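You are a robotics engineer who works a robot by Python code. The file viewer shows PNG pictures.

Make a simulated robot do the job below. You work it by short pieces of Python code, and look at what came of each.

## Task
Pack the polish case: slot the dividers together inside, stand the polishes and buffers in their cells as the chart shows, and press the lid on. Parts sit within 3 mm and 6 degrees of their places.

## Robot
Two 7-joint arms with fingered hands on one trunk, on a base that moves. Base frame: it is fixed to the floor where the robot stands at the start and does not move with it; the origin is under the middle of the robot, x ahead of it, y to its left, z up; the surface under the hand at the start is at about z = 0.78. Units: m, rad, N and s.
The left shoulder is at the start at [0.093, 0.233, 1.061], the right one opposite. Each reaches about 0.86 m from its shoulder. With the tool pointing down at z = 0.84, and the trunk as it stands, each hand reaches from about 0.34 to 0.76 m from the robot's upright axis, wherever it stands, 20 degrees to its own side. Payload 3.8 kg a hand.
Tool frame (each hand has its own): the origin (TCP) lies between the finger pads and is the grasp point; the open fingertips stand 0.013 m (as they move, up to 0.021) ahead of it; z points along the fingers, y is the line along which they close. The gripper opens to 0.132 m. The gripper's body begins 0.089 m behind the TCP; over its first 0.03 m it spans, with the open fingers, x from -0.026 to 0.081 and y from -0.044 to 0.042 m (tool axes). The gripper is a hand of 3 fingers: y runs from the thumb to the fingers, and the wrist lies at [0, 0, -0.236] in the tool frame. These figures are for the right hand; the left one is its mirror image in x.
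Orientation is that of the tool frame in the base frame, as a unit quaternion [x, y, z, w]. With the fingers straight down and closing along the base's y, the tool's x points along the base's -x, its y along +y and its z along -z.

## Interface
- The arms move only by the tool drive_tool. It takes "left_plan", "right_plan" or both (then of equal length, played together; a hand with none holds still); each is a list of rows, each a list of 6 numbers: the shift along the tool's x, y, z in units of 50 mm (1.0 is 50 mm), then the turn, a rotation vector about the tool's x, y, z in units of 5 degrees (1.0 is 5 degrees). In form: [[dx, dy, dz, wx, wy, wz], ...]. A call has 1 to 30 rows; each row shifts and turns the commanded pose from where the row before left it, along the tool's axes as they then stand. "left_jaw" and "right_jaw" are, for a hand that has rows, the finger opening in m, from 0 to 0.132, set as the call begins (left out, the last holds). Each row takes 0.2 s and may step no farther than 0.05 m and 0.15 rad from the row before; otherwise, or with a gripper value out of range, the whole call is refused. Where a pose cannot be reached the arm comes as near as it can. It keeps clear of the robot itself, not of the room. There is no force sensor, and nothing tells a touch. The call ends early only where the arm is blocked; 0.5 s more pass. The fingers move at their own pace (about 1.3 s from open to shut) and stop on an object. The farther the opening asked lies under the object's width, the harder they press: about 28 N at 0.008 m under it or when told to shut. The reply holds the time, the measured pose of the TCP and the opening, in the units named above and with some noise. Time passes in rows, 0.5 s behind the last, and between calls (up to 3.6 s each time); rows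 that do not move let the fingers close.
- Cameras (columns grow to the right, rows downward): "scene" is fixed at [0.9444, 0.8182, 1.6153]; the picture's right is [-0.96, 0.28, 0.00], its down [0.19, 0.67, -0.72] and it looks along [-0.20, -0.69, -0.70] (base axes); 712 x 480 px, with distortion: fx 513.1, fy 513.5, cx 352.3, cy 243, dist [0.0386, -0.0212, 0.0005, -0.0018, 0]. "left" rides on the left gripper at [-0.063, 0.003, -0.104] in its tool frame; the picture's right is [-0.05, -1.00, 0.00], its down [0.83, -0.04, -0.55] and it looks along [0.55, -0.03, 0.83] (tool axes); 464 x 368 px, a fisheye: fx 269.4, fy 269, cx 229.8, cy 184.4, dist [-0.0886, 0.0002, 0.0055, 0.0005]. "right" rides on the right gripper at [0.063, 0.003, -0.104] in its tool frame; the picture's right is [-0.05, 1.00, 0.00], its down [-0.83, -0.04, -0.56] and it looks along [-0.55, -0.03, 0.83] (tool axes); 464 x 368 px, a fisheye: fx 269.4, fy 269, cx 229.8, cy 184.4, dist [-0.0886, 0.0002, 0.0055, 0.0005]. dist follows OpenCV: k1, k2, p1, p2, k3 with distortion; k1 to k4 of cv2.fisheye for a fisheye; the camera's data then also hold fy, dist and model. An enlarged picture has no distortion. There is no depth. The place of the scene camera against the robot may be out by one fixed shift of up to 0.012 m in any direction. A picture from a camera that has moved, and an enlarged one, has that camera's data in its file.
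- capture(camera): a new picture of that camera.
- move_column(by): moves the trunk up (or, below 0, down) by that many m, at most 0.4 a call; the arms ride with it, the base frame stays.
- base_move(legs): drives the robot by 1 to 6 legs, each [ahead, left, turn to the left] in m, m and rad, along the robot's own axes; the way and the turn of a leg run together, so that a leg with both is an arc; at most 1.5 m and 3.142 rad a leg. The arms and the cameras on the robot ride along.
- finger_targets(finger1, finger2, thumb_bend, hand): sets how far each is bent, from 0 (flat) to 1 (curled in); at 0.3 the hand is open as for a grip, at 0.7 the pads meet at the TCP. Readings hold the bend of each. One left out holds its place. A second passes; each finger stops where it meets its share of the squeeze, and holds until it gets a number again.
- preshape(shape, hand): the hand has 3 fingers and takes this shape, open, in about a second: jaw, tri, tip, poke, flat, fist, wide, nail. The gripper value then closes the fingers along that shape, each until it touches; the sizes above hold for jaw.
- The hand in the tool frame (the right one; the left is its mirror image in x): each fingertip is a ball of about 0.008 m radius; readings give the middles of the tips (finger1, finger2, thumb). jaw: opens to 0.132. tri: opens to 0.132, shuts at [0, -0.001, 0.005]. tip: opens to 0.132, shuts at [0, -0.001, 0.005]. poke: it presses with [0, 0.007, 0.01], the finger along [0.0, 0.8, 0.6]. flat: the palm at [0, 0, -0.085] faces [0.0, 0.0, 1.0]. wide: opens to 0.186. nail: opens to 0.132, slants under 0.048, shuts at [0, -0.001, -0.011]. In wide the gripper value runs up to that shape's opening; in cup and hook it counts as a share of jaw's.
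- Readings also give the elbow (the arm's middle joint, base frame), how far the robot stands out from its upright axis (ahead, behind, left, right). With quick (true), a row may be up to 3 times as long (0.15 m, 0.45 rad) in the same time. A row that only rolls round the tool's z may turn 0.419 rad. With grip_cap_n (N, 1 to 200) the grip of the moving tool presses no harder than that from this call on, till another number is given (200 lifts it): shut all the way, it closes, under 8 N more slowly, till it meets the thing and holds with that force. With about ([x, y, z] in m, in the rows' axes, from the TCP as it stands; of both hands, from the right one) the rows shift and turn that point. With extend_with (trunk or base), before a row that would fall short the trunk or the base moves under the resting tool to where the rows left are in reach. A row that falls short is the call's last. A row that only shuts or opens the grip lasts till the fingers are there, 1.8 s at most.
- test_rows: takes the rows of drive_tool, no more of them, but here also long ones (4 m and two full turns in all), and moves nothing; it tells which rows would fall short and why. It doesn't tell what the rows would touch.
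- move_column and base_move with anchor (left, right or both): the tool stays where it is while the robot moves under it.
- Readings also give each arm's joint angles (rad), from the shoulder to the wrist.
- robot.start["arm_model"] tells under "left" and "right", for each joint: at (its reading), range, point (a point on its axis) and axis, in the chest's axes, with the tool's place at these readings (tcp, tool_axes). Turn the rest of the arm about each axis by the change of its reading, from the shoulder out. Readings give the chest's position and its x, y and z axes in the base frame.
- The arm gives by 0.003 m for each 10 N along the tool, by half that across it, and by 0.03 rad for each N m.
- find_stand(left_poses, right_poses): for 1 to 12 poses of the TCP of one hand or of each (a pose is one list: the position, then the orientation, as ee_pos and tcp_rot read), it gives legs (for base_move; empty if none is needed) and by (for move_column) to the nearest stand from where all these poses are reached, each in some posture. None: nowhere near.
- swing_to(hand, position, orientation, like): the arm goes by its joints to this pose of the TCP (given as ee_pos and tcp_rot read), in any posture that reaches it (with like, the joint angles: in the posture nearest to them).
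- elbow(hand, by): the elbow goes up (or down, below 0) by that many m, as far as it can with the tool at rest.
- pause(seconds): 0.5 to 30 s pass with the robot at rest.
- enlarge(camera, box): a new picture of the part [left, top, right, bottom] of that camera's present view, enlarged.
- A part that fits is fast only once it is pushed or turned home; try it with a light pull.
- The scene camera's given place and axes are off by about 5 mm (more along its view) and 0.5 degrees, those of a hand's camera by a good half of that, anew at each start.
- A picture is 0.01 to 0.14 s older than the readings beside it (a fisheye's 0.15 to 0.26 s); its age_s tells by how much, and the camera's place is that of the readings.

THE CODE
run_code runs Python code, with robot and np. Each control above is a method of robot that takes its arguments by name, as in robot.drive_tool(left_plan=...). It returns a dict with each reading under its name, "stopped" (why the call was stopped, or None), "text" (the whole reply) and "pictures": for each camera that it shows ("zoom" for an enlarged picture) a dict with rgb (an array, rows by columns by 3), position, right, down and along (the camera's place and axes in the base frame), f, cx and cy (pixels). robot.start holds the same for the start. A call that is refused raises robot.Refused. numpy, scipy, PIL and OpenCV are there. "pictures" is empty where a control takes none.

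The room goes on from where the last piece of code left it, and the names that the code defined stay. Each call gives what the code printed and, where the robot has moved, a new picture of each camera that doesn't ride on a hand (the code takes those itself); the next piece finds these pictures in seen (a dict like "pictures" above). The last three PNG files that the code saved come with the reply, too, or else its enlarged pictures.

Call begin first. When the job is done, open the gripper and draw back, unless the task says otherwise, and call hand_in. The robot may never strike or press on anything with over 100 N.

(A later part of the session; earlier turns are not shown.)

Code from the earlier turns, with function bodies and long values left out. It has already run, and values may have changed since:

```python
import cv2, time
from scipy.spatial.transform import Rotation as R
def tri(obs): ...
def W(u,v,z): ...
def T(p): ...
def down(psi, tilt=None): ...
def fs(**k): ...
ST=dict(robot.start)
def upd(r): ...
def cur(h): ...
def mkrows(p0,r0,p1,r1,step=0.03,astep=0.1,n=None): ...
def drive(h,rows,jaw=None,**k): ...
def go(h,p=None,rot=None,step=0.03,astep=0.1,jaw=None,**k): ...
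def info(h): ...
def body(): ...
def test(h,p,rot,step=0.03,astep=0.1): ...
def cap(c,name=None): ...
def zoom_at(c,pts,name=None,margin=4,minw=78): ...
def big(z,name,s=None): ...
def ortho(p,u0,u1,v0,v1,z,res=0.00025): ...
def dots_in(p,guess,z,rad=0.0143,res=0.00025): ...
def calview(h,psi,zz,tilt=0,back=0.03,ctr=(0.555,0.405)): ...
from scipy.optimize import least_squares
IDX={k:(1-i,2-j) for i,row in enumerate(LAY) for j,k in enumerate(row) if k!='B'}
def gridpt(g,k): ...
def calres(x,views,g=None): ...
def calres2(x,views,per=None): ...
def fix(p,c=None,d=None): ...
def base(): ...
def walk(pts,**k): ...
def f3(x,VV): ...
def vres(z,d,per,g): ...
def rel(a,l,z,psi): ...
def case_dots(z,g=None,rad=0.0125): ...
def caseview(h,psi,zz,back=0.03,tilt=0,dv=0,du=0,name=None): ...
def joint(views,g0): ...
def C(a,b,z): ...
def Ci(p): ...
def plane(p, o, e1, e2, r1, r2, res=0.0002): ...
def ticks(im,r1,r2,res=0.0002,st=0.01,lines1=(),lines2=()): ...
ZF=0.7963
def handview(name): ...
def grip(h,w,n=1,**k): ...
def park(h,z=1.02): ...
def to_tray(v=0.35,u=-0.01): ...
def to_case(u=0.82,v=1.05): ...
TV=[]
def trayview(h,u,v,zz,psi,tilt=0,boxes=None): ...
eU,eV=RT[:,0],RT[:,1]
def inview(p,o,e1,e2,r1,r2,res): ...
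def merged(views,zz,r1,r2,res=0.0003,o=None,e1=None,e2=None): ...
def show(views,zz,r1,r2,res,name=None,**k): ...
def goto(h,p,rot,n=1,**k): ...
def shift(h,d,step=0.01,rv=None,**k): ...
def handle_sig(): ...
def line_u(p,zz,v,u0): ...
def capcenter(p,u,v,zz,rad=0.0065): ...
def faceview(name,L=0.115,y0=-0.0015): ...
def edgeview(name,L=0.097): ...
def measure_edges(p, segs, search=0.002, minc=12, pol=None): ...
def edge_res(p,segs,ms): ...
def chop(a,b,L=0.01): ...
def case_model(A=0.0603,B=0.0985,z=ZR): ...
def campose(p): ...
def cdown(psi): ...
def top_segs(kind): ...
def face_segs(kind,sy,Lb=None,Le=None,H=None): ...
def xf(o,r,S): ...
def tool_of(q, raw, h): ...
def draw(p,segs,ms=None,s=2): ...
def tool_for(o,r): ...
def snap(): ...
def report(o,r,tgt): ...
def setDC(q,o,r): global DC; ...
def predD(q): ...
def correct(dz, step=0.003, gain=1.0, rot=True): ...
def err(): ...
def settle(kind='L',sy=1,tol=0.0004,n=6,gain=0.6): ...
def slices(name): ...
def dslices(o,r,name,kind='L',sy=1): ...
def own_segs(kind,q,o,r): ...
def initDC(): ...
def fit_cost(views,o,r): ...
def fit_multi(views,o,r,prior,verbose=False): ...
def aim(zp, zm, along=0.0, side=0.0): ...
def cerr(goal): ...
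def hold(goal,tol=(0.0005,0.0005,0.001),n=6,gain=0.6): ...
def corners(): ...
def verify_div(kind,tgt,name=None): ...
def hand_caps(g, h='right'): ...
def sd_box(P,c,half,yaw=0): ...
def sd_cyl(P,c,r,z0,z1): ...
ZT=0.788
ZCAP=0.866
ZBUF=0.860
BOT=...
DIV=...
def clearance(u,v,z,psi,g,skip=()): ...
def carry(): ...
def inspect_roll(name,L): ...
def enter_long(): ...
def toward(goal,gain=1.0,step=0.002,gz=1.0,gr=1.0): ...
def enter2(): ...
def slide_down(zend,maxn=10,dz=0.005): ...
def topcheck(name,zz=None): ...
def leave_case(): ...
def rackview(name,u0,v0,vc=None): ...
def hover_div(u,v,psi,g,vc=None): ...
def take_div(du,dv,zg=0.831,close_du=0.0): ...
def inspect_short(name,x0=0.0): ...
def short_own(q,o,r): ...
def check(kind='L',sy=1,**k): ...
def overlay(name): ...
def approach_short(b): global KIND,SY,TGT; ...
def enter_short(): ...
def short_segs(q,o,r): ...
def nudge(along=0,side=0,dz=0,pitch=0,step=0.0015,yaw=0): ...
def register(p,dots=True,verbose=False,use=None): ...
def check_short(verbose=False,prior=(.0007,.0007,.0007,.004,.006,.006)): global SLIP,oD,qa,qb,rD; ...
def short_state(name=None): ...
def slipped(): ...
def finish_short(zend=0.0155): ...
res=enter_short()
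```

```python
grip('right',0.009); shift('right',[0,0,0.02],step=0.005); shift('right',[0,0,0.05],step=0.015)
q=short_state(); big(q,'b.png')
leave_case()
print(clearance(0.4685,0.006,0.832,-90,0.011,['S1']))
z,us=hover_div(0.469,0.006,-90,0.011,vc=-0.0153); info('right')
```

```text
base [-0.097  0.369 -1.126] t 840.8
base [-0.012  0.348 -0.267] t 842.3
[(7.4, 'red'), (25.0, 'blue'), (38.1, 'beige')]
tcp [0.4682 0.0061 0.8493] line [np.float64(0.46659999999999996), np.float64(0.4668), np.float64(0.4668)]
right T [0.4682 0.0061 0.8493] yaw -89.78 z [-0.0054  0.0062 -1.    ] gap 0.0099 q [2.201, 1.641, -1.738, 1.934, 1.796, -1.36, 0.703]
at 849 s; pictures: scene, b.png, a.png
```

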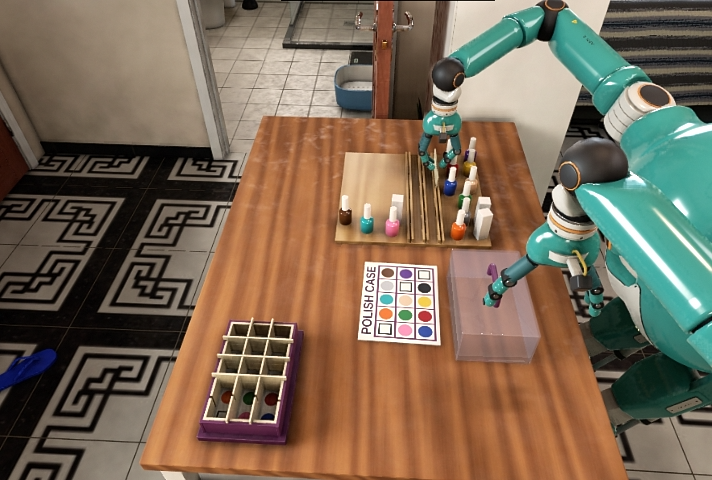

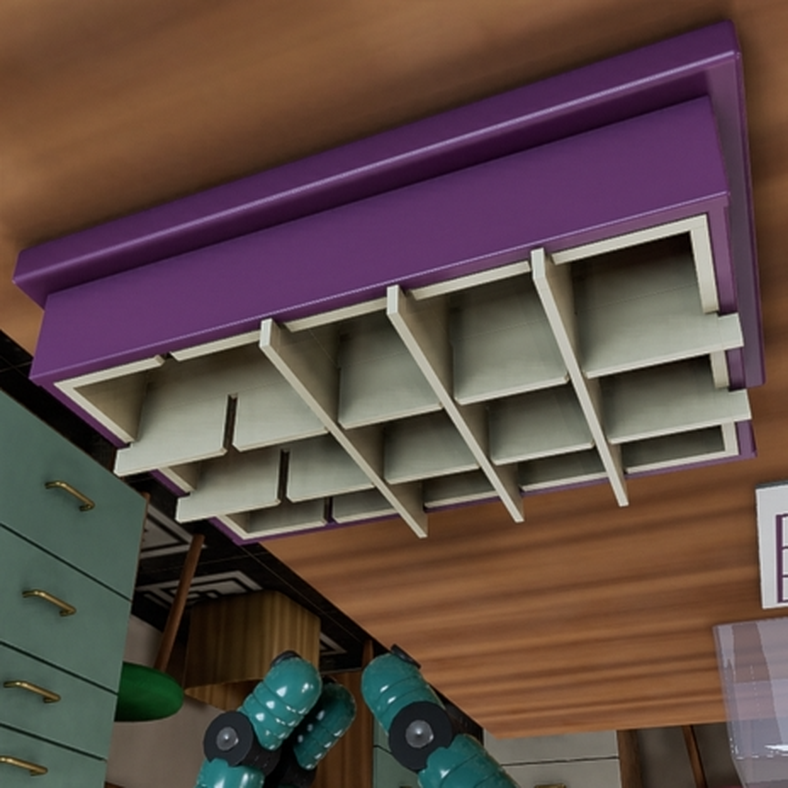

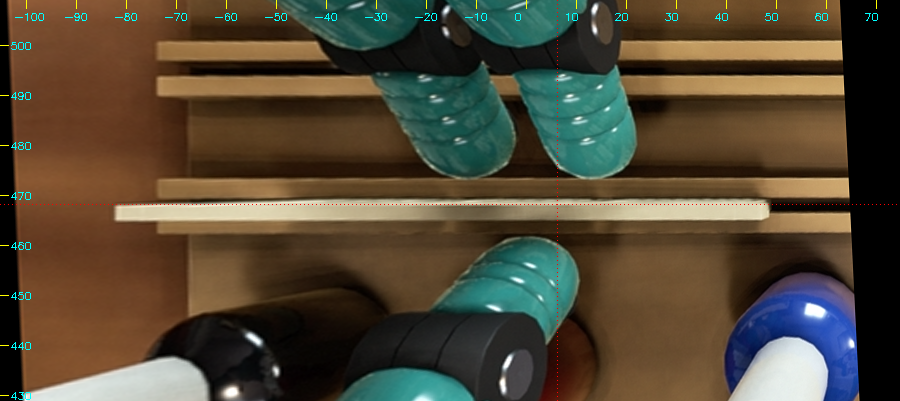

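```python
take_div(0.0,0.0,zg=0.8328); cap('right','b.png'); del DIV['S1']
carry(); inspect_short('a.png',-0.022)
```

```text
at [0.4685 0.0054 0.8328]
0.0 [[0.0124, 0.0074, 0.0044], [-0.011, 0.0076, 0.0049], [-0.0002, -0.0065, 0.0045]]
0.0 [[0.0124, 0.0074, 0.0044], [-0.011, 0.0076, 0.0049], [-0.0004, -0.0072, 0.003]]
base [  0.83    1.11  -89.878] t 874.4
base [  0.825   1.055 -89.992] t 875.9
at 884 s; pictures: scene, b.png, a.png
```

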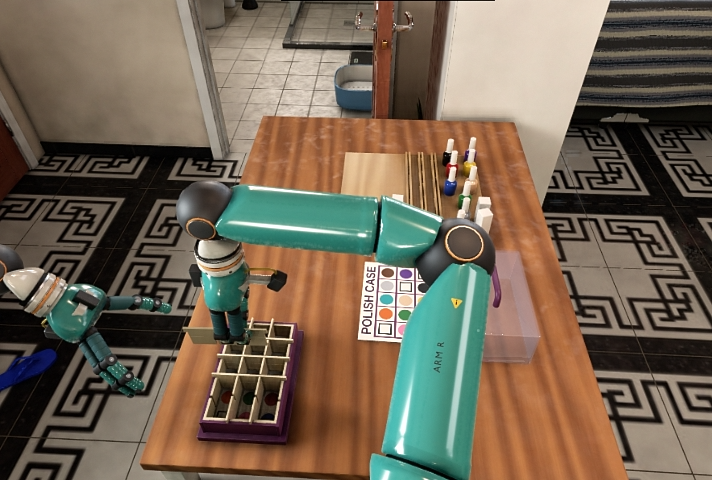

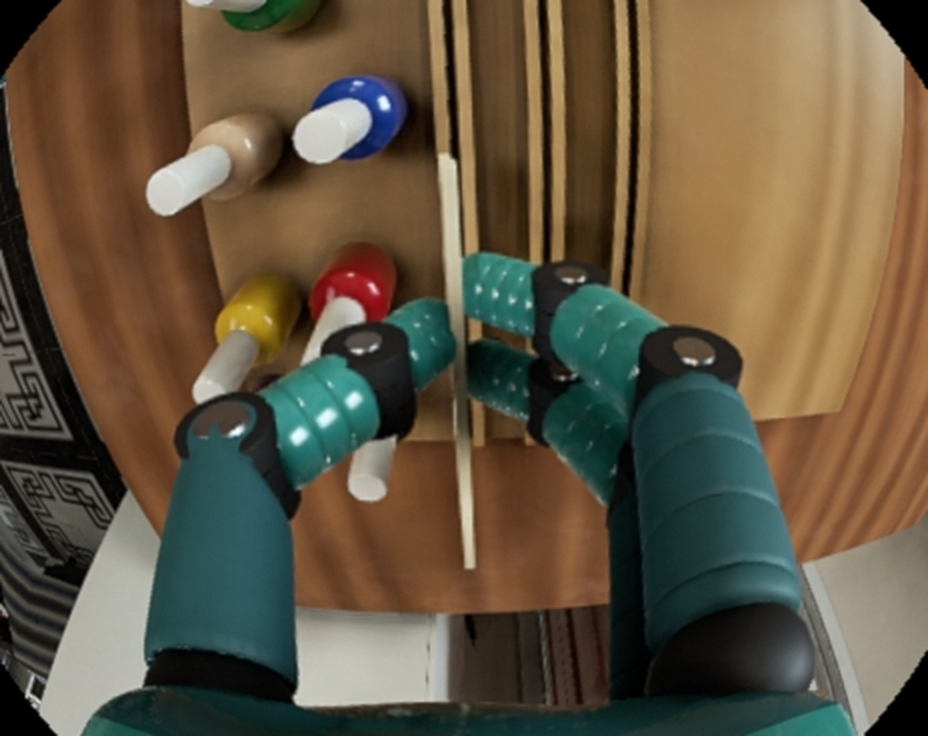

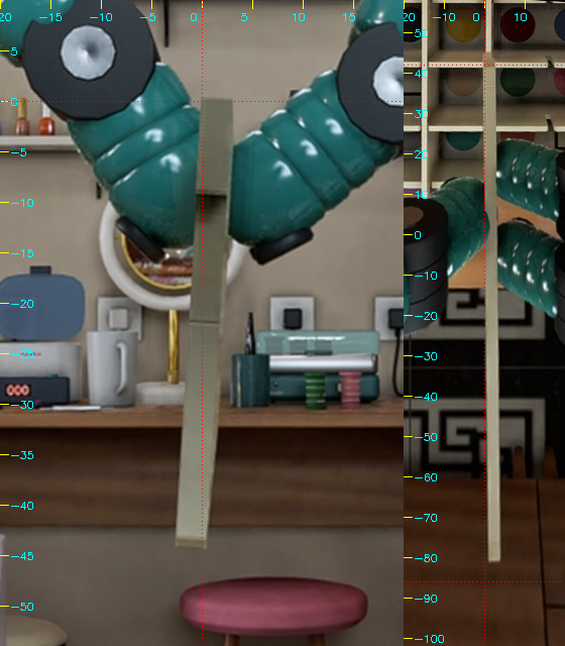

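```python
DH=[np.array([-0.0215,0.0008,-0.0005]),R.from_rotvec(np.radians([3.4,0.2,-0.6]))]
approach_short(0.057)
```

```text
score 47/52 slip [-1.59 -0.36 -2.86] [ 2.7 23.7  7. ] TCPz 0.894 corners [[-0.2, -2.0, 58.58], [-0.15, -3.06, 55.61]] rot [ 1.8 25.3  8.9]
reg right 18 18 1 d [-0.41  0.39  0.34 -0.06  0.29  1.32] med 1.2e-05
reg left 26 26 0 d [ 1.02  1.88  0.47 -0.6   0.81  0.97] med 2.3e-05
score 40/44 fit [-0.    0.01 -0.    0.37  0.05  0.  ]
   [-0.1 -0.1 -0.1 -0.   0.  -0.  -0.  -0.1 -0.  -0.  -0.  -0. ]
   [-0.1 -0.1  0.  -0.1  0.1 -0.   0.   0.  -0.  -0.  -0.  -0.  -0.  -0.1 -0.1 -0.1  0.1  0.   0.   0.1  0.1 -0.1 -0.   0.   0.   0.  -0.3 -0.3 -0.2 -0.1 -0.
 -0.1]
slip [-0.01  0.07  0.01] [ 2.2 -0.1  0.6] TCPz 0.894 corners [[-0.22, -1.96, 58.54], [-0.17, -3.08, 55.58]] rot [ 3.9 25.2  9.4]
at 890 s; pictures: scene, a.png
```

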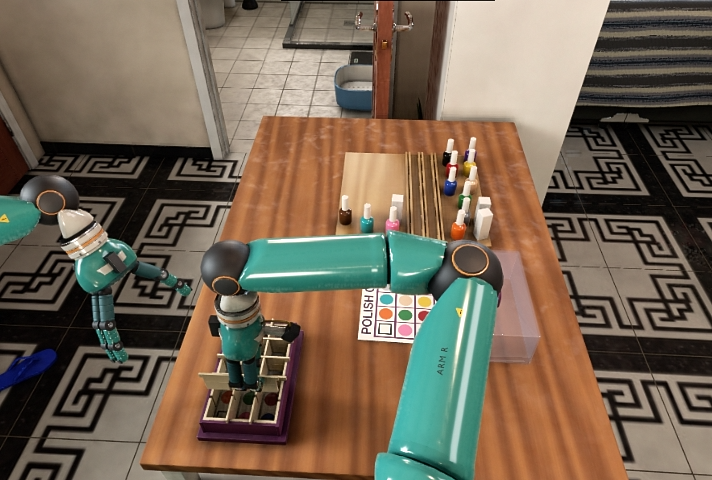

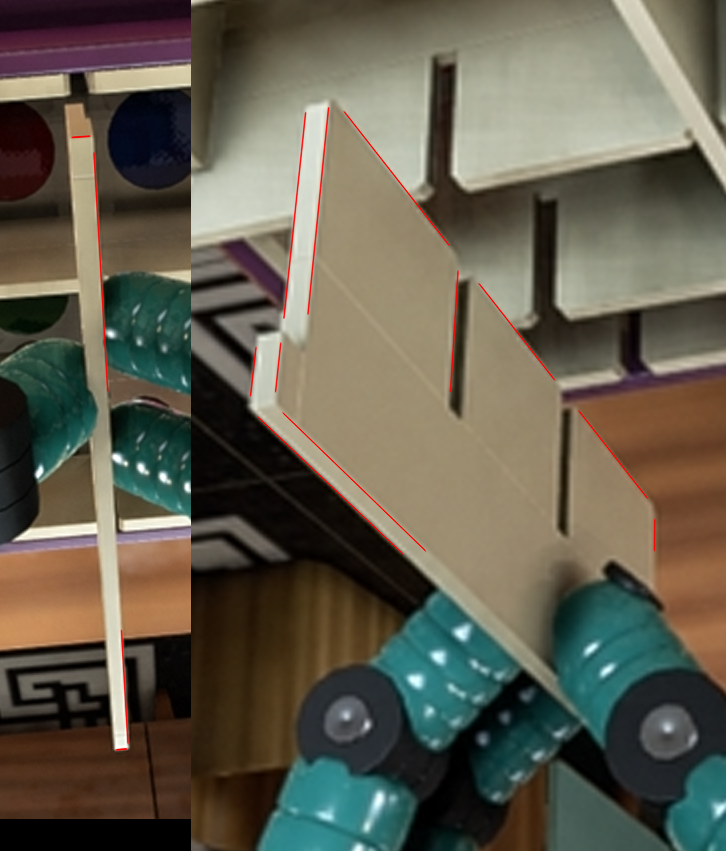

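```python
res=enter_short(); print(res)
if res=='ready': print(finish_short(0.0178))
overlay('a.png')
```

```text
score 38/44 slip [-0.05  0.01  0.14] [ 1.4 -1.7  0.4] TCPz 0.8877 corners [[0.86, 0.48, 50.71], [0.92, -0.03, 47.07]] rot [ 0.1 30.9  4.3]
score 38/44 slip [-0.01  0.02 -0.06] [-0.5  1.3 -0.2] TCPz 0.8853 corners [[0.85, 0.36, 48.52], [0.91, -0.08, 44.77]] rot [-0.6 31.9  3.8]
score 38/41 slip [ 0.01 -0.    0.07] [-0.3 -1.   0.1] TCPz 0.8834 corners [[0.91, 0.31, 46.39], [0.97, -0.13, 42.71]] rot [-1.3 31.3  3.7]
score 33/36 slip [ 0.03  0.   -0.07] [-0.7 -0.2  0.5] TCPz 0.8791 corners [[0.88, 0.32, 42.8], [0.94, -0.2, 39.18]] rot [-1.3 30.8  4.5]
score 33/36 slip [-0.03 -0.07  0.01] [-0.4 -2.2  2.5] TCPz 0.8785 corners [[0.74, 0.24, 39.85], [0.79, -0.56, 36.53]] rot [-1.9 28.2  6.8]
score 29/33 slip [ 0.   -0.04  0.03] [ 0.6 -0.8  1.1] TCPz 0.8747 corners [[0.67, 0.21, 37.69], [0.72, -0.74, 34.4]] rot [-1.2 27.9  8. ]
score 27/31 slip [ 0.01  0.07 -0.01] [-0.1 -0.2 -1. ] TCPz 0.8724 corners [[1.53, 0.07, 35.47], [1.58, -0.74, 32.17]] rot [-1.7 28.1  6.9]
score 29/31 slip [ 0.   -0.03 -0.05] [2.4 2.  1.2] TCPz 0.8706 corners [[1.46, 1.05, 33.4], [1.51, 0.05, 30.09]] rot [ 1.4 28.1  8.5]
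score 29/31 slip [-0.07  0.04  0.19] [-0.3 -2.1 -0.8] TCPz 0.8714 corners [[1.26, 0.09, 33.08], [1.3, -0.81, 30.03]] rot [ 0.6 26.   7.6]
score 28/30 slip [ 0.03 -0.01 -0.06] [-0.6 -0.7  0.1] TCPz 0.8703 corners [[0.23, 0.2, 33.0], [0.27, -0.68, 29.98]] rot [ 0.2 25.7  7.5]
ready
score 28/30 slip [ 0.04 -0.01 -0.02] [-0.1 -0.2 -0.5] TCPz 0.8689 corners [[-0.4, 0.13, 31.14], [-0.38, -0.76, 29.33]] rot [ 0.4 15.5  7.6]
score 26/28 slip [-0.    0.08 -0.05] [-1.4 -1.1 -3.3] TCPz 0.8637 corners [[-0.58, -0.35, 27.36], [-0.58, -0.78, 26.41]] rot [-2.   8.1  3.7]
score 26/28 slip [0.04 0.03 0.1 ] [ 2.3  7.3 -0.5] TCPz 0.8633 corners [[-0.59, 0.44, 24.93], [-0.59, 0.11, 24.23]] rot [-0.1  5.9  2.8]
score 24/26 slip [-0.   -0.09 -0.2 ] [ 0.4 -2.8  2. ] TCPz 0.8613 corners [[0.42, 0.36, 22.53], [0.42, -0.25, 22.29]] rot [0.3 2.1 5.2]
score 23/26 slip [-0.09  0.02  0.12] [ 0.2 -1.7 -0.6] TCPz 0.8581 corners [[-0.22, 0.28, 19.95], [-0.22, -0.19, 19.72]] rot [-0.6  2.   4. ]
score 23/24 slip [ 0.02 -0.03  0.01] [-0.2 -0.3  1.5] TCPz 0.8552 corners [[-0.12, 0.16, 16.9], [-0.12, -0.5, 16.64]] rot [-0.7  2.2  5.7]
down
at 910 s; pictures: scene, a.png
```

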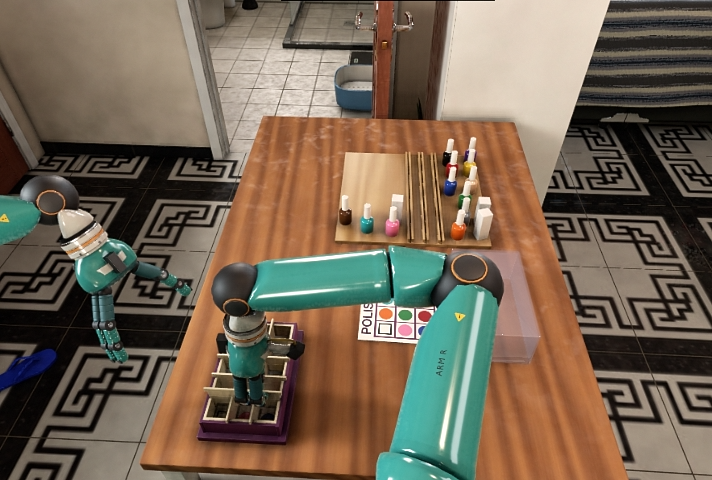

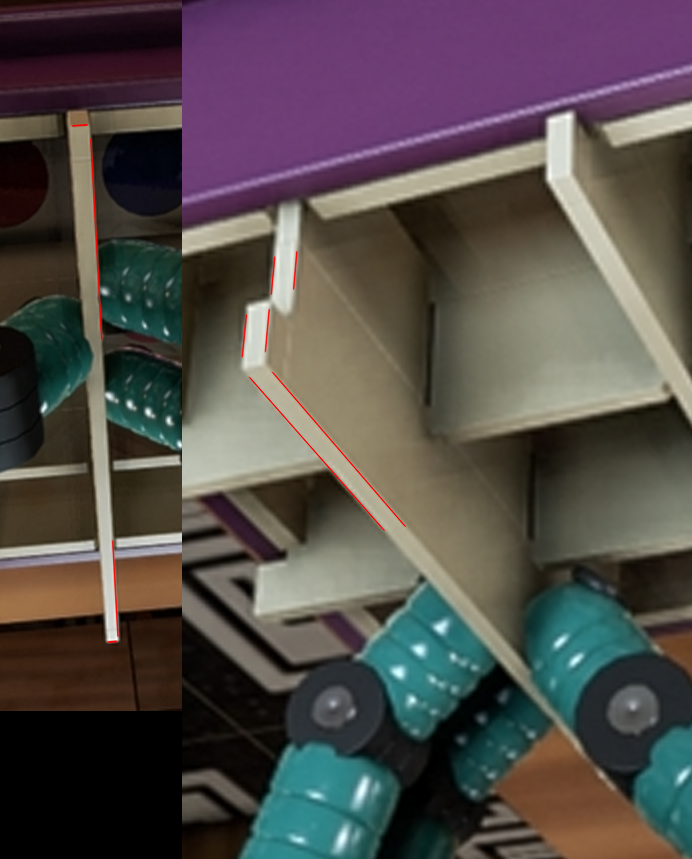

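```python
grip('right',0.009); shift('right',[0,0,0.02],step=0.005); shift('right',[0,0,0.05],step=0.015)
q=short_state(); big(q,'b.png')
go('left',W(1.02,0.64,1.0),down(0)*R.from_euler('y',15,degrees=True))
q=topcheck('a.png'); print(q['d']*1000)
```

```text
[ 0.4864  0.531   0.6548  2.4866 -0.2329  1.241 ]
at 920 s; pictures: scene, b.png, a.png
```

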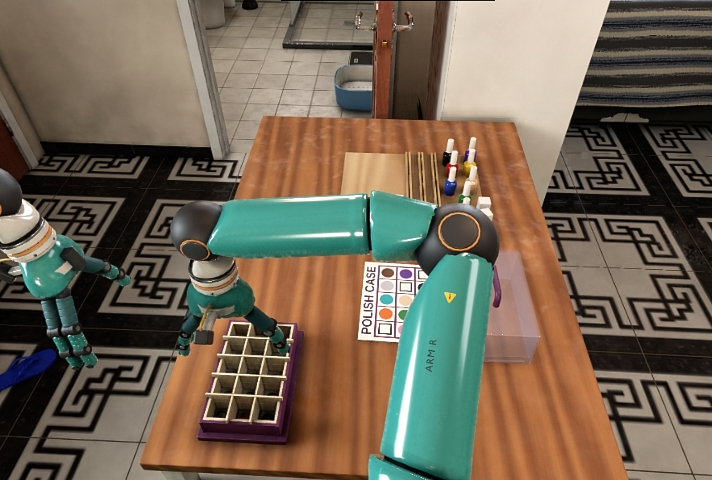

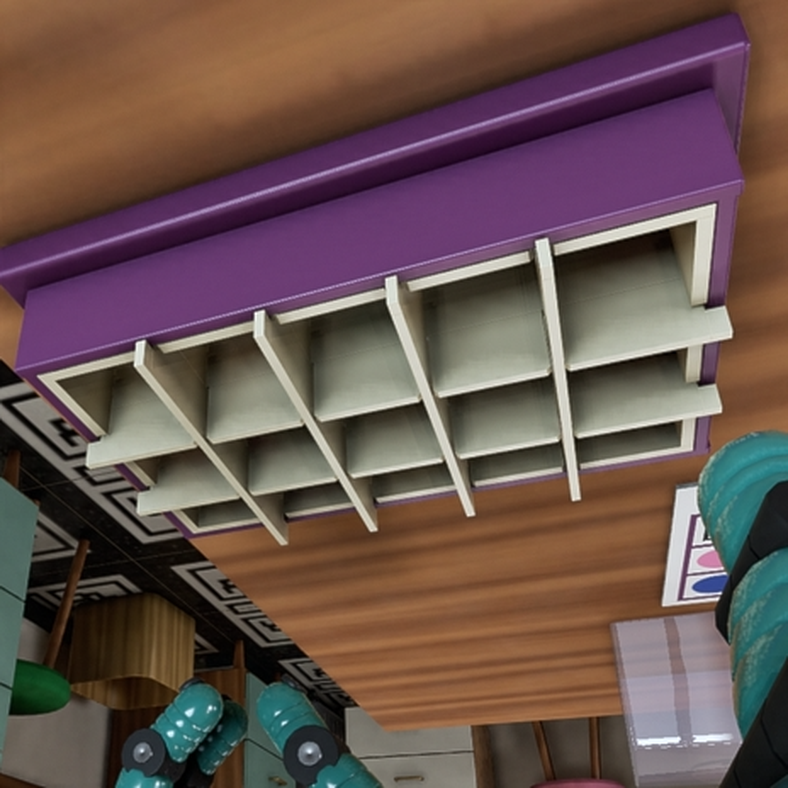

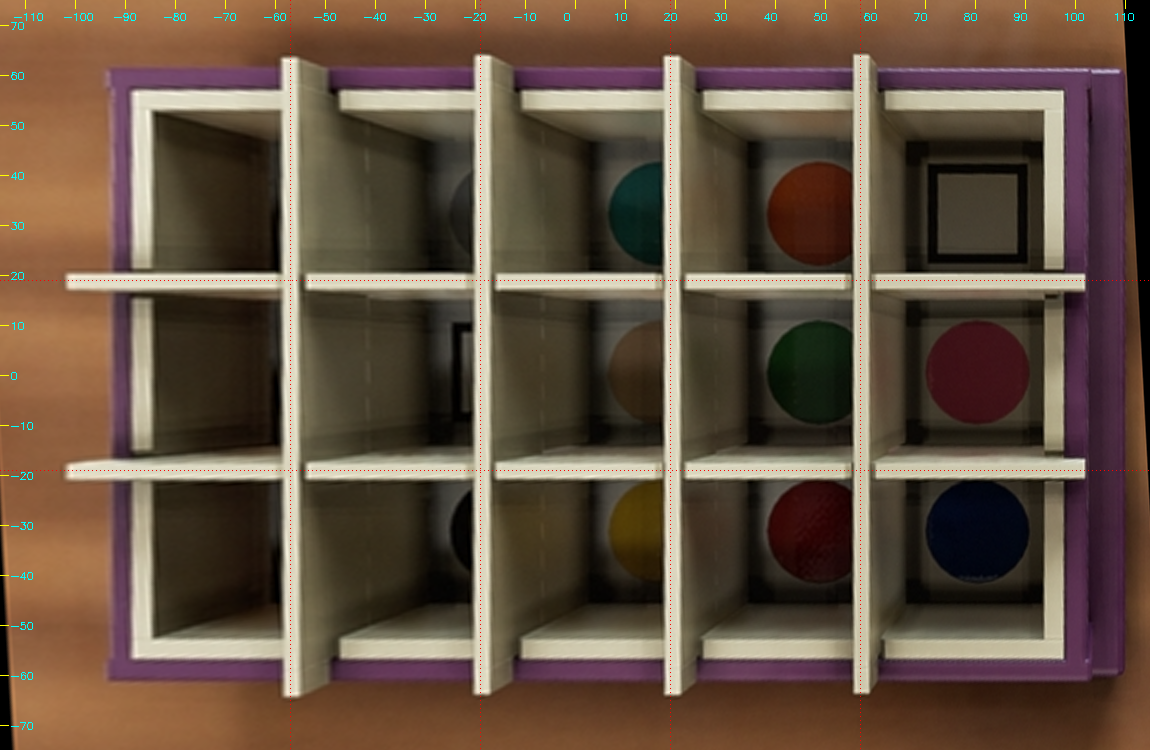

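```python
leave_case()
TV2=[]
def tv(u,v,zz,psi,boxes,tilt=0):
    n=len(TV); trayview('right',u,v,zz,psi,tilt,boxes); TV2.extend(TV[n:])
bufs=(0.35,0.44,0.145,0.235,0.80,0.87)
tv(0.42,0.19,0.95,0,[bufs]); tv(0.39,0.16,0.95,-90,[bufs]); tv(0.36,0.19,0.95,-170,[bufs])
tv(0.60,0.15,0.95,-90,[(0.55,0.71,0.15,0.23,0.8,0.87)]); tv(0.62,0.19,0.95,0,[(0.55,0.71,0.15,0.23,0.8,0.87)])
r1=(0.145,0.235); r2=(0.35,0.44)
big(np.hstack([ticks(plane(p,W(0,0,0.860),eV,eU,r1,r2),r1,r2) for p in TV2[:3]]),'a.png')
r2=(0.55,0.71)
big(np.hstack([ticks(plane(p,W(0,0,0.860),eV,eU,r1,r2),r1,r2) for p in TV2[3:5]]),'b.png')
park('right')
```

```text
base [-0.105  0.36  -1.184] t 938.1
base [-0.006  0.354 -0.611] t 939.5
23 elbow [ 0.3057 -0.0897  1.1812]
24 elbow [ 0.2666 -0.1112  1.1987]
25 elbow [ 0.271  -0.0907  1.2242]
26 elbow [ 0.3573 -0.0233  1.1707]
27 elbow [0.3812 0.0167 1.1529]
at 959 s; pictures: scene, a.png, b.png
```

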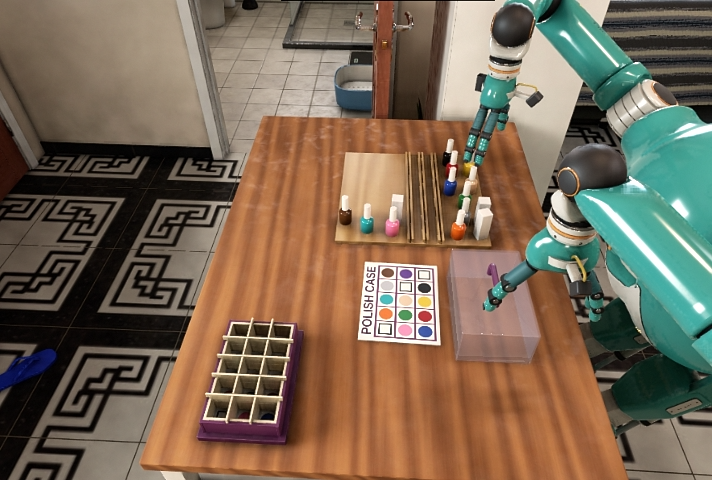

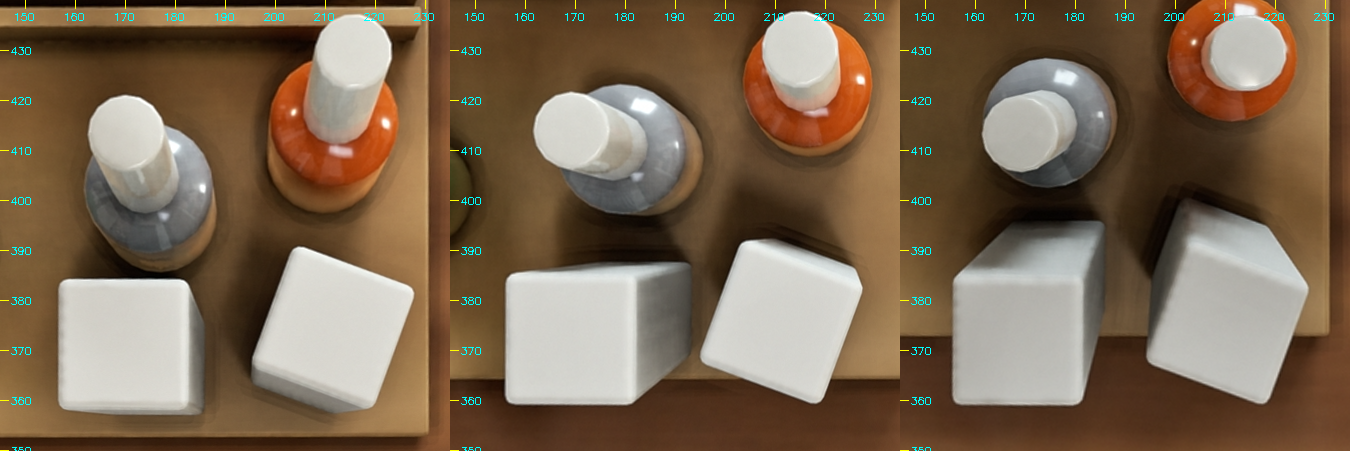

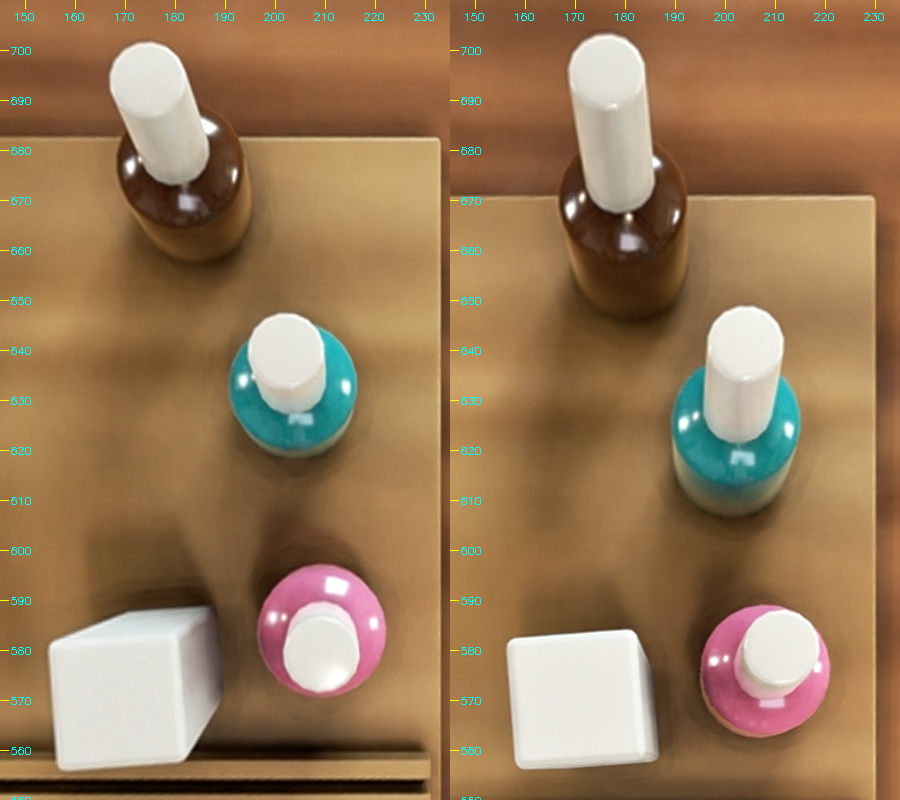

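```python
BUF=dict(B1=(0.372,0.1693,0),B2=(0.3755,0.2113,20.5),B3=(0.570,0.1693,-4.5))
BOT['brown']=(0.690,0.1765); BOT['teal']=(0.638,0.203); BOT['grey']=(0.413,0.170); BOT['orange']=(0.429,0.2145); BOT['pink']=(0.579,0.210)
BCELLS=[(1,2),(0,-1),(-1,-2)]
def pts(g,psi,c,z,yoff):
    P,Rr=hand_caps(g); return (R.from_euler('z',psi,degrees=True)*R.from_quat([0,1,0,0])).apply(P-[0,yoff,0])+[c[0],c[1],z],Rr
def clr(P,Rr,bots,bufs,dz=0):
    m=0.03
    for c in bots: m=min(m,(np.minimum(sd_cyl(P,c,0.0073,ZT+dz,ZCAP+dz),sd_cyl(P,c,0.0152,ZT+dz,0.83+dz))-Rr).min())
    for c in bufs: m=min(m,(sd_box(P,(c[0],c[1],(ZT+ZBUF)/2+dz),(0.013,0.013,(ZBUF-ZT)/2),c[2])-Rr).min())
    return m
DZ=ZF-ZT
def pick_opts(k,rem):
    bots=[BOT[n] for n in rem if n in BOT and n!=k]; bufs=[BUF[n] for n in rem if n in BUF and n!=k]
    if k in BOT: return [(clr(*pts(0.018,ps,BOT[k],ZCAP-0.004,0.003),bots,bufs),ps) for ps in range(-180,41,10)]
    return [(clr(*pts(0.036,BUF[k][2]+q,BUF[k],ZBUF-0.004,0),bots,bufs),BUF[k][2]+q) for q in(-180,-90,0)]
def place_opts(cell,isbuf,placed):
    bots=[(i*0.038,j*0.038) for (i,j),b in placed if not b]; bufs=[(i*0.038,j*0.038,0) for (i,j),b in placed if b]; c=(cell[0]*0.038,cell[1]*0.038)
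    if isbuf: return [(clr(*pts(0.034,q,c,ZBUF+DZ-0.004,0),bots,bufs,DZ),q) for q in(-180,-90,0)]
    return [(clr(*pts(0.016,ps,c,ZCAP+DZ-0.004,0.003),bots,bufs,DZ),ps) for ps in range(-210,21,15)]
import random
def plan_once(seed):
    rnd=random.Random(seed); rem=list(BOT)+list(BUF); placed=[]; out=[]
    while rem:
        cands=[]
        for k in rem:
            po=max(pick_opts(k,rem))
            for cell in ([IDX[k]] if k in BOT else [c for c in BCELLS if (c,True) not in placed]):
                pl=max(place_opts(cell,k in BUF,placed)); 
                cands.append((min(po[0],0.008)+min(pl[0],0.008)+(0.004 if k in BUF else 0)+0.0006*(-cell[1])+rnd.random()*0.004,k,cell,po,pl))
        _,k,cell,po,pl=max(cands); rem.remove(k); placed.append((cell,k in BUF)); out.append((k,cell,round(po[0]*1000,1),po[1],round(pl[0]*1000,1),pl[1]))
    return out
t0=time.time(); PL=[plan_once(s_) for s_ in range(6)]
for p_ in PL: print(min(min(x[2],x[4]) for x in p_))
best=max(PL,key=lambda p_:min(min(x[2],x[4]) for x in p_)); print(*best,sep='\n'); print(time.time()-t0)
```

```text
-2.6
-10.2
-2.6
-10.2
-10.2
-4.6
('B3', (0, -1), np.float64(19.7), -94.5, 30.0, 0)
('grey', (1, -1), np.float64(9.6), -170, np.float64(8.5), -165)
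('B1', (-1, -2), np.float64(14.5), -90, np.float64(16.4), -180)
('B2', (1, 2), 30.0, 20.5, 30.0, 0)
('brown', (1, -2), 30.0, -20, np.float64(13.2), -90)
('yellow', (-1, 0), np.float64(19.4), 30, np.float64(22.7), -30)
('green', (0, 1), 30.0, -60, np.float64(22.7), -150)
('teal', (1, 0), 30.0, 0, np.float64(13.2), -90)
('blue', (-1, 2), np.float64(27.6), -140, 30.0, -30)
('orange', (1, 1), 30.0, 40, np.float64(4.1), -120)
('purple', (0, -2), 30.0, 40, np.float64(-0.8), -135)
('pink', (0, 2), 30.0, 40, np.float64(-0.1), -180)
('beige', (0, 0), 30.0, 0, np.float64(-0.8), -45)
('red', (-1, 1), 30.0, -60, np.float64(-0.1), -90)
('black', (-1, -1), 30.0, 40, np.float64(-2.6), -90)
66.34461879730225
at 959 s; pictures: none, as the robot has not moved
```

```python
import itertools, functools
YP=list(range(-180,41,10)); YC=list(range(-220,21,5)); QS=[-180,-90,0]
DEP=0.003
names=list(BOT)+list(BUF)
def pair_pick(k,n):
    b=[BOT[n]] if n in BOT else []; f=[BUF[n]] if n in BUF else []
    if k in BOT: return np.array([clr(*pts(0.018,ps,BOT[k],ZCAP-DEP,0.003),b,f) for ps in YP])
    return np.array([clr(*pts(0.036,BUF[k][2]+q,BUF[k],ZBUF-0.004,0),b,f) for q in QS])
PP={(k,n):pair_pick(k,n) for k in names for n in names if n!=k}
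@functools.lru_cache(None)
def pair_place(kb,nb,di,dj):
    b=[] if nb else [(di*0.038,dj*0.038)]; f=[(di*0.038,dj*0.038,0)] if nb else []
    if kb: return np.array([clr(*pts(0.034,q,(0,0),ZBUF+DZ-0.004,0),b,f,DZ) for q in QS])
    return np.array([clr(*pts(0.016,ps,(0,0),ZCAP+DZ-DEP,0.003),b,f,DZ) for ps in YC])
def solve(cellof):
    N=len(names); PC={(k,n):pair_place(k in BUF,n in BUF,cellof[n][0]-cellof[k][0],cellof[n][1]-cellof[k][1]) for k in names for n in names if n!=k}
    # beam search over subsets
    layer={0:(1,0,[])}
    for step in range(N):
        nxt={}
        for S,(m,tot,seq) in layer.items():
            for i,k in enumerate(names):
                if S>>i&1: continue
                rem=[n for j,n in enumerate(names) if not S>>j&1 and j!=i]; done=[n for j,n in enumerate(names) if S>>j&1]
                a=np.min([PP[k,n] for n in rem],0) if rem else np.full(len(YP if k in BOT else QS),0.03)
                b=np.min([PC[k,n] for n in done],0) if done else np.full(len(YC if k in BOT else QS),0.03)
                v=min(a.max(),b.max())
                if v<0.003: continue
                S2=S|1<<i; val=(min(m,v),tot+min(v,0.012))
                if S2 not in nxt or val>nxt[S2][:2]: nxt[S2]=val+(seq+[(k,cellof[k],a,b)],)
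        layer=nxt
        if not layer: return None
    return list(layer.values())[0]
t0=time.time(); SOL=[]
for perm in [((0,-1),(-1,-2),(1,2)),((1,2),(-1,-2),(0,-1)),((-1,-2),(1,2),(0,-1))]:
    cellof=dict(IDX); cellof.update(zip(['B1','B2','B3'],perm)); s_=solve(cellof); SOL.append(s_); print(perm,s_ and s_[:2],time.time()-t0)
bs=max([s_ for s_ in SOL if s_],key=lambda s_:s_[:2])
for k,cell,a,b in bs[2]:
    ya=YP if k in BOT else QS; yb=YC if k in BOT else QS
    print(k,cell,'pick',round(a.max()*1000,1),[y for y,v in zip(ya,a) if v>min(0.012,a.max()-0.001)],'place',round(b.max()*1000,1),[y for y,v in zip(yb,b) if v>min(0.012,b.max()-0.001)])
```

```text
((0, -1), (-1, -2), (1, 2)) None 16.345042943954468
((1, 2), (-1, -2), (0, -1)) None 27.930810928344727
((-1, -2), (1, 2), (0, -1)) None 39.23256063461304
Traceback (most recent call last):
  File "code96", line 38, in <module>
    bs=max([s_ for s_ in SOL if s_],key=lambda s_:s_[:2])
ValueError: max() iterable argument is empty
at 959 s; pictures: none, as the robot has not moved
```

```python
for nb in (False,True):
    for d in((1,0),(1,1)):
        a=pair_place(False,nb,*d); print('bottle vs','buf' if nb else 'bot',d,[(y,round(v*1000,1)) for y,v in zip(YC,a) if y%15==0])
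for d in((1,0),(0,1),(1,1)): print('buf vs bot',d,pair_place(True,False,*d)*1000)
```

```text
bottle vs bot (1, 0) [(-210, np.float64(17.0)), (-195, np.float64(17.7)), (-180, np.float64(13.2)), (-165, np.float64(9.2)), (-150, np.float64(5.3)), (-135, np.float64(-0.3)), (-120, np.float64(-4.4)), (-105, np.float64(-4.2)), (-90, np.float64(0.3)), (-75, np.float64(-4.2)), (-60, np.float64(-4.4)), (-45, np.float64(-0.3)), (-30, np.float64(5.3)), (-15, np.float64(9.2)), (0, np.float64(13.2)), (15, np.float64(17.7))]
bottle vs bot (1, 1) [(-210, np.float64(9.5)), (-195, np.float64(15.1)), (-180, np.float64(22.6)), (-165, np.float64(30.0)), (-150, np.float64(30.0)), (-135, np.float64(28.0)), (-120, np.float64(24.3)), (-105, np.float64(18.4)), (-90, np.float64(11.8)), (-75, np.float64(7.9)), (-60, np.float64(8.1)), (-45, np.float64(12.4)), (-30, np.float64(8.1)), (-15, np.float64(7.9)), (0, np.float64(11.8)), (15, np.float64(18.4))]
bottle vs buf (1, 0) [(-210, np.float64(6.8)), (-195, np.float64(8.5)), (-180, np.float64(4.7)), (-165, np.float64(0.9)), (-150, np.float64(-2.2)), (-135, np.float64(-3.8)), (-120, np.float64(-4.1)), (-105, np.float64(-3.3)), (-90, np.float64(-1.8)), (-75, np.float64(-3.3)), (-60, np.float64(-4.1)), (-45, np.float64(-3.8)), (-30, np.float64(-2.2)), (-15, np.float64(0.9)), (0, np.float64(4.7)), (15, np.float64(8.5))]
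bottle vs buf (1, 1) [(-210, np.float64(5.7)), (-195, np.float64(10.8)), (-180, np.float64(16.7)), (-165, np.float64(22.1)), (-150, np.float64(22.7)), (-135, np.float64(18.2)), (-120, np.float64(14.1)), (-105, np.float64(10.4)), (-90, np.float64(6.2)), (-75, np.float64(3.2)), (-60, np.float64(3.5)), (-45, np.float64(8.2)), (-30, np.float64(3.5)), (-15, np.float64(3.2)), (0, np.float64(6.2)), (15, np.float64(10.4))]
buf vs bot (1, 0) [20.1246 -4.5692 20.1246]
buf vs bot (0, 1) [-10.1688  20.1246  -4.5692]
buf vs bot (1, 1) [20.9694  9.4142  9.4142]
at 959 s; pictures: none, as the robot has not moved
```

```python
YC=list(range(-255,61,5)); pair_place.cache_clear(); YP=list(range(-180,41,10))
import inspect
def solve(cellof,thr):
    N=len(names); PC={(k,n):pair_place(k in BUF,n in BUF,cellof[n][0]-cellof[k][0],cellof[n][1]-cellof[k][1]) for k in names for n in names if n!=k}
    A=[np.array([PP[k,n] if n!=k else np.full(len(YP if k in BOT else QS),0.03) for n in names]) for k in names]
    B=[np.array([PC[k,n] if n!=k else np.full(len(YC if k in BOT else QS),0.03) for n in names]) for k in names]
    layer={0:(1,0,[])}; bits=1<<np.arange(N)
    for step in range(N):
        nxt={}
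        for S,(m,tot,seq) in layer.items():
            mask=(S&bits)>0
            for i,k in enumerate(names):
                if mask[i]: continue
                m2=mask.copy(); m2[i]=True
                b=B[i][m2].min(0)
                if b.max()<thr: continue
                a=A[i][~mask].min(0); v=min(a.max(),b.max())
                if v<thr: continue
                S2=S|1<<i; val=(round(min(m,v),4),tot+min(v,0.010))
                if S2 not in nxt or val>nxt[S2][:2]: nxt[S2]=val+(seq+[(k,cellof[k],a,b)],)
        layer=nxt
        if not layer: return None
    return list(layer.values())[0]
t0=time.time(); SOL=[]
for perm in [((0,-1),(-1,-2),(1,2)),((1,2),(-1,-2),(0,-1)),((-1,-2),(1,2),(0,-1))]:
    cellof=dict(IDX); cellof.update(zip(['B1','B2','B3'],perm)); s_=solve(cellof,0.0); SOL.append(s_); print(perm,s_ and s_[:2],time.time()-t0)
bs=max([s_ for s_ in SOL if s_],key=lambda s_:s_[:2])
for k,cell,a,b in bs[2]:
    ya=YP if k in BOT else QS; yb=YC if k in BOT else QS
    print(k,cell,'pick',round(a.max()*1000,1),[y for y,v in zip(ya,a) if v>min(0.012,a.max()-0.001)],'place',round(b.max()*1000,1),[y for y,v in zip(yb,b) if v>min(0.012,b.max()-0.001)])
```

```text
((0, -1), (-1, -2), (1, 2)) (np.float64(0.0013), np.float64(0.11908220396063506)) 15.432758092880249
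((1, 2), (-1, -2), (0, -1)) (np.float64(0.0013), np.float64(0.11908220396063506)) 24.63661026954651
((-1, -2), (1, 2), (0, -1)) (np.float64(0.0013), np.float64(0.11908220396063506)) 33.399242639541626
purple (0, -2) pick 24.0 [-160, -150, -140, -130, -120, -110, -100, -90, -80, -70, -60, 40] place 30.0 [-255, -250, -245, -240, -235, -230, -225, -220, -215, -210, -205, -200, -195, -190, -185, -180, -175, -170, -165, -160, -155, -150, -145, -140, -135, -130, -125, -120, -115, -110, -105, -100, -95, -90, -85, -80, -75, -70, -65, -60, -55, -50, -45, -40, -35, -30, -25, -20, -15, -10, -5, 0, 5, 10, 15, 20, 25, 30, 35, 40, 45, 50, 55, 60]
red (-1, 1) pick 17.1 [-120, -40, -30, -20, 30, 40] place 30.0 [-255, -250, -245, -240, -235, -230, -225, -220, -215, -210, -205, -200, -195, -190, -185, -180, -175, -170, -165, -160, -155, -150, -145, -140, -135, -130, -125, -120, -115, -110, -105, -100, -95, -90, -85, -80, -75, -70, -65, -60, -55, -50, -45, -40, -35, -30, -25, -20, -15, -10, -5, 0, 5, 10, 15, 20, 25, 30, 35, 40, 45, 50, 55, 60]
green (0, 1) pick 30.0 [-180, -170, -160, -150, -140, -130, -120, -110, -100, -90, -80, -70, -60, -50, -40, -30, -20, -10, 0, 10, 20, 30, 40] place 19.2 [-180, -175, -170, -165, -160, -155, -150, -145, -140, -40, -35, -30, -25, -20, -15, -10, -5, 0]
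beige (0, 0) pick 30.0 [-180, -170, -160, -150, -140, -30, -20, -10, 0, 10, 20, 30, 40] place 19.2 [-255, -250, -245, -240, -235, -230, -110, -105, -100, -95, -90]
orange (1, 1) pick 16.8 [-140, -130, -120, 20, 30] place 19.2 [-175, -170, -165, -160, -155, -150, -145, -140, -20, -15, -10, -5, 0]
B2 (-1, -2) pick 12.8 [-90] place 20.1 [-180, 0]
B1 (0, -1) pick 23.5 [-180, 0] place 16.4 [-90]
black (-1, -1) pick 30.0 [-180, -170, -160, -150, -140, -130, -120, -110, -100, -90, -80, -70, -60, -50, -40, -30, -20, -10, 0, 10, 20, 30, 40] place 1.3 [45]
yellow (-1, 0) pick 30.0 [-180, -170, -160, -150, -140, -130, -120, -110, -100, -90, -80, -70, -60, -50, -40, -30, -20, -10, 0, 10, 20, 30, 40] place 4.3 [-240, -235, 55, 60]
blue (-1, 2) pick 30.0 [-180, -170, -160, -150, -140, -130, -120, -110, -100, -90, -80, -70, -60, -50, -40, -30, -20, -10, 0, 10, 20, 30, 40] place 19.2 [-85, -80, -75, -70, -65, -60, -55, -50]
B3 (1, 2) pick 19.7 [-90] place 19.9 [-90]
pink (0, 2) pick 30.0 [-180, -170, -160, -150, -140, -130, -120, -110, -100, -90, -80, -70, -60, -50, -40, -30, -20, -10, 0, 10, 20, 30, 40] place 4.3 [30, 35]
brown (1, -2) pick 30.0 [-180, -170, -160, -150, -140, -130, -100, -90, -80, -70, -60, -50, -40, -30, -20, -10, 0, 10, 20, 30] place 15.2 [-180, -175, -170, -40, -35, -30, -25]
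grey (1, -1) pick 30.0 [-180, -170, -160, -150, -140, -130, -120, -110, -100, -90, -80, -70, -60, -50, -40, -30, -20, -10, 0, 10, 20, 30, 40] place 4.9 [-35, -30]
teal (1, 0) pick 30.0 [-180, -170, -160, -150, -140, -130, -120, -110, -100, -90, -80, -70, -60, -50, -40, -30, -20, -10, 0, 10, 20, 30, 40] place 4.3 [-125, -120, -60, -55]
at 959 s; pictures: none, as the robot has not moved
```

```python
RCAP=0.0073
def rev_frame(q,o,ax):
    c=q['position']-o; c=c-ax*(c@ax); D=np.linalg.norm(c); e1=c/D; return e1,np.cross(ax,e1),D
def sil(q,o,ax,rad,z0,z1,L=0.005):
    e1,e2,D=rev_frame(q,o,ax); segs=[];pol=[]
    if D<rad*1.15: return segs,pol
    al=np.arccos(rad/D)
    for s_ in(-1,1):
        d=rad*(np.cos(al)*e1+s_*np.sin(al)*e2)
        for a,b in chop(o+d+ax*z0,o+d+ax*z1,L): segs.append((a,b)); pol.append((a+b)/2-d*0.3)
    return segs,pol
def arc(q,o,ax,rad,z,a0,a1,n):
    e1,e2,D=rev_frame(q,o,ax); A=np.radians(np.linspace(a0,a1,n+1)); P=o+ax*z+rad*(np.cos(A)[:,None]*e1+np.sin(A)[:,None]*e2)
    return [(P[i],P[i+1]) for i in range(n)],[o+ax*z]*n
def cap_segs(q,o,ax):
    s1,p1=arc(q,o,ax,RCAP,0.0002,105,255,8); s2,p2=sil(q,o,ax,RCAP,0.002,0.022)
    return np.array(s1+s2),p1+p2
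def robust(e,c): return np.sign(e)*np.sqrt(2*np.log1p((e/c)**2/2))
def find_cap(q,p0):
    ax=np.array([0,0,-1.]); x=np.array(p0,float)
    for search,c in((0.004,0.001),(0.002,0.0004),(0.001,0.0002)):
        S,pol=cap_segs(q,x,ax); ms=measure_edges(q,S,search,6,pol)
        d=least_squares(lambda d:np.r_[robust(edge_res(q,S+[d[0],d[1],0],ms),c),d/0.01],[0,0],x_scale=0.001).x; x[:2]+=d
    S,pol=cap_segs(q,x,ax); e=edge_res(q,S,ms)
    return x,int((np.abs(e)<0.0004).sum()),len(S),S
def hover_bot(k,psi,name='a.png'):
    u,v=BOT[k]; rot=down(psi); off=-rot.apply([0,0.003,0])
    go('right',W(u,v,0.95)+off,rot,jaw=0.018); go('right',W(u,v,0.89)+off,rot,step=0.015); upd(robot.pause(seconds=0.5))
    q=fix(zoom_at('right',[W(u+a,v+b,zz) for a in(-.02,.02) for b in(-.02,.02) for zz in(ZT,ZCAP)]))
    x,n,N,S=find_cap(q,W(u,v,ZCAP)); print(k,'cap',T(x),'moved',np.round((T(x)[:2]-[u,v])*1000,1),n,N)
    if name: big(draw(q,S,None,1),name,1.2)
    return x,n,N
xc,n,N=hover_bot('purple',-90); info('right'); print(T(ST['right_elbow']))
```

```text
purple cap [ 0.369  -0.0841  0.866 ] moved [-1.5 -1.6] 11 16
right T [ 0.3689 -0.0829  0.8907] yaw -90.04 z [ 0.0005 -0.0028 -1.    ] gap 0.0187 q [2.321, 2.079, -1.763, 2.128, 1.792, -1.531, 0.497]
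[ 0.0927 -0.1966  1.1336]
at 964 s; pictures: scene, a.png
```

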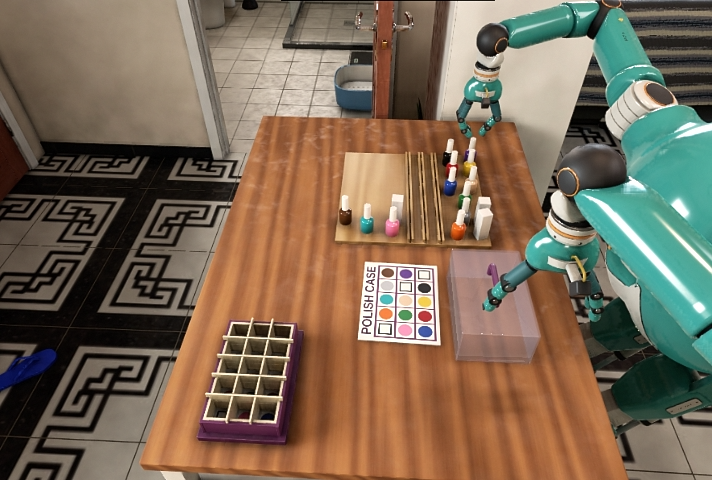

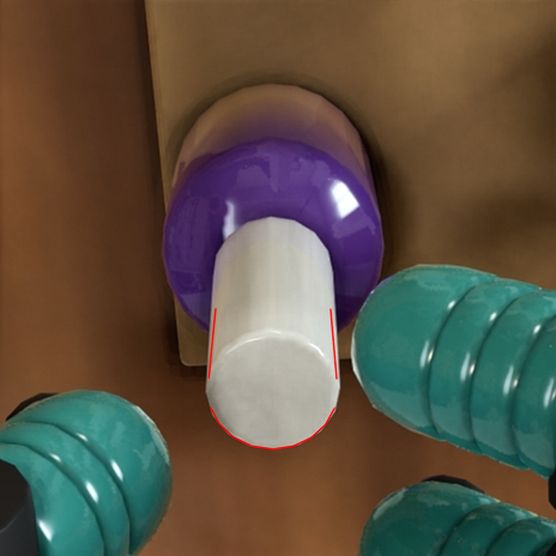

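```python
def tool_from_cam(h='right'):
    return cur(h)
def descend_on(xc,z,yoff=0.003):
    p,r=cur('right'); t=np.array(xc)-r.apply([0,yoff,0]); t[2]=ZCAP+0.013
    shift('right',t-p,step=0.006); p,r=cur('right'); d=t-p; d[:2]*=0.5; d[2]=z-p[2]
    shift('right',d,step=0.005); p,r=cur('right'); print('cap in tool',np.round(r.inv().apply(xc-p)*1000,1))
descend_on(xc,ZCAP-0.003)
a=robot.enlarge(camera='right',box=[160,80,300,220])['pictures']['zoom']
grip('right',0.0,2,grip_cap_n=10); print(ST['right_finger_gap'],ST['right_fingertips'])
b=robot.enlarge(camera='right',box=[160,80,300,220])['pictures']['zoom']
shift('right',[0,0,0.02],step=0.005); upd(robot.pause(seconds=0.5)); print(ST['right_finger_gap'],ST['right_fingertips'])
c=robot.enlarge(camera='right',box=[160,80,300,220])['pictures']['zoom']
big(np.hstack([a['rgb'],b['rgb'],c['rgb']]),'a.png')
```

```text
cap in tool [-0.3  2.2 -3.6]
0.007 [[0.0124, 0.0087, 0.0054], [-0.0108, 0.0103, 0.0044], [0.0005, -0.0104, 0.0036]]
0.0069 [[0.0124, 0.0087, 0.0054], [-0.0108, 0.0103, 0.0044], [0.0005, -0.0104, 0.0036]]
at 969 s; pictures: scene, a.png
```

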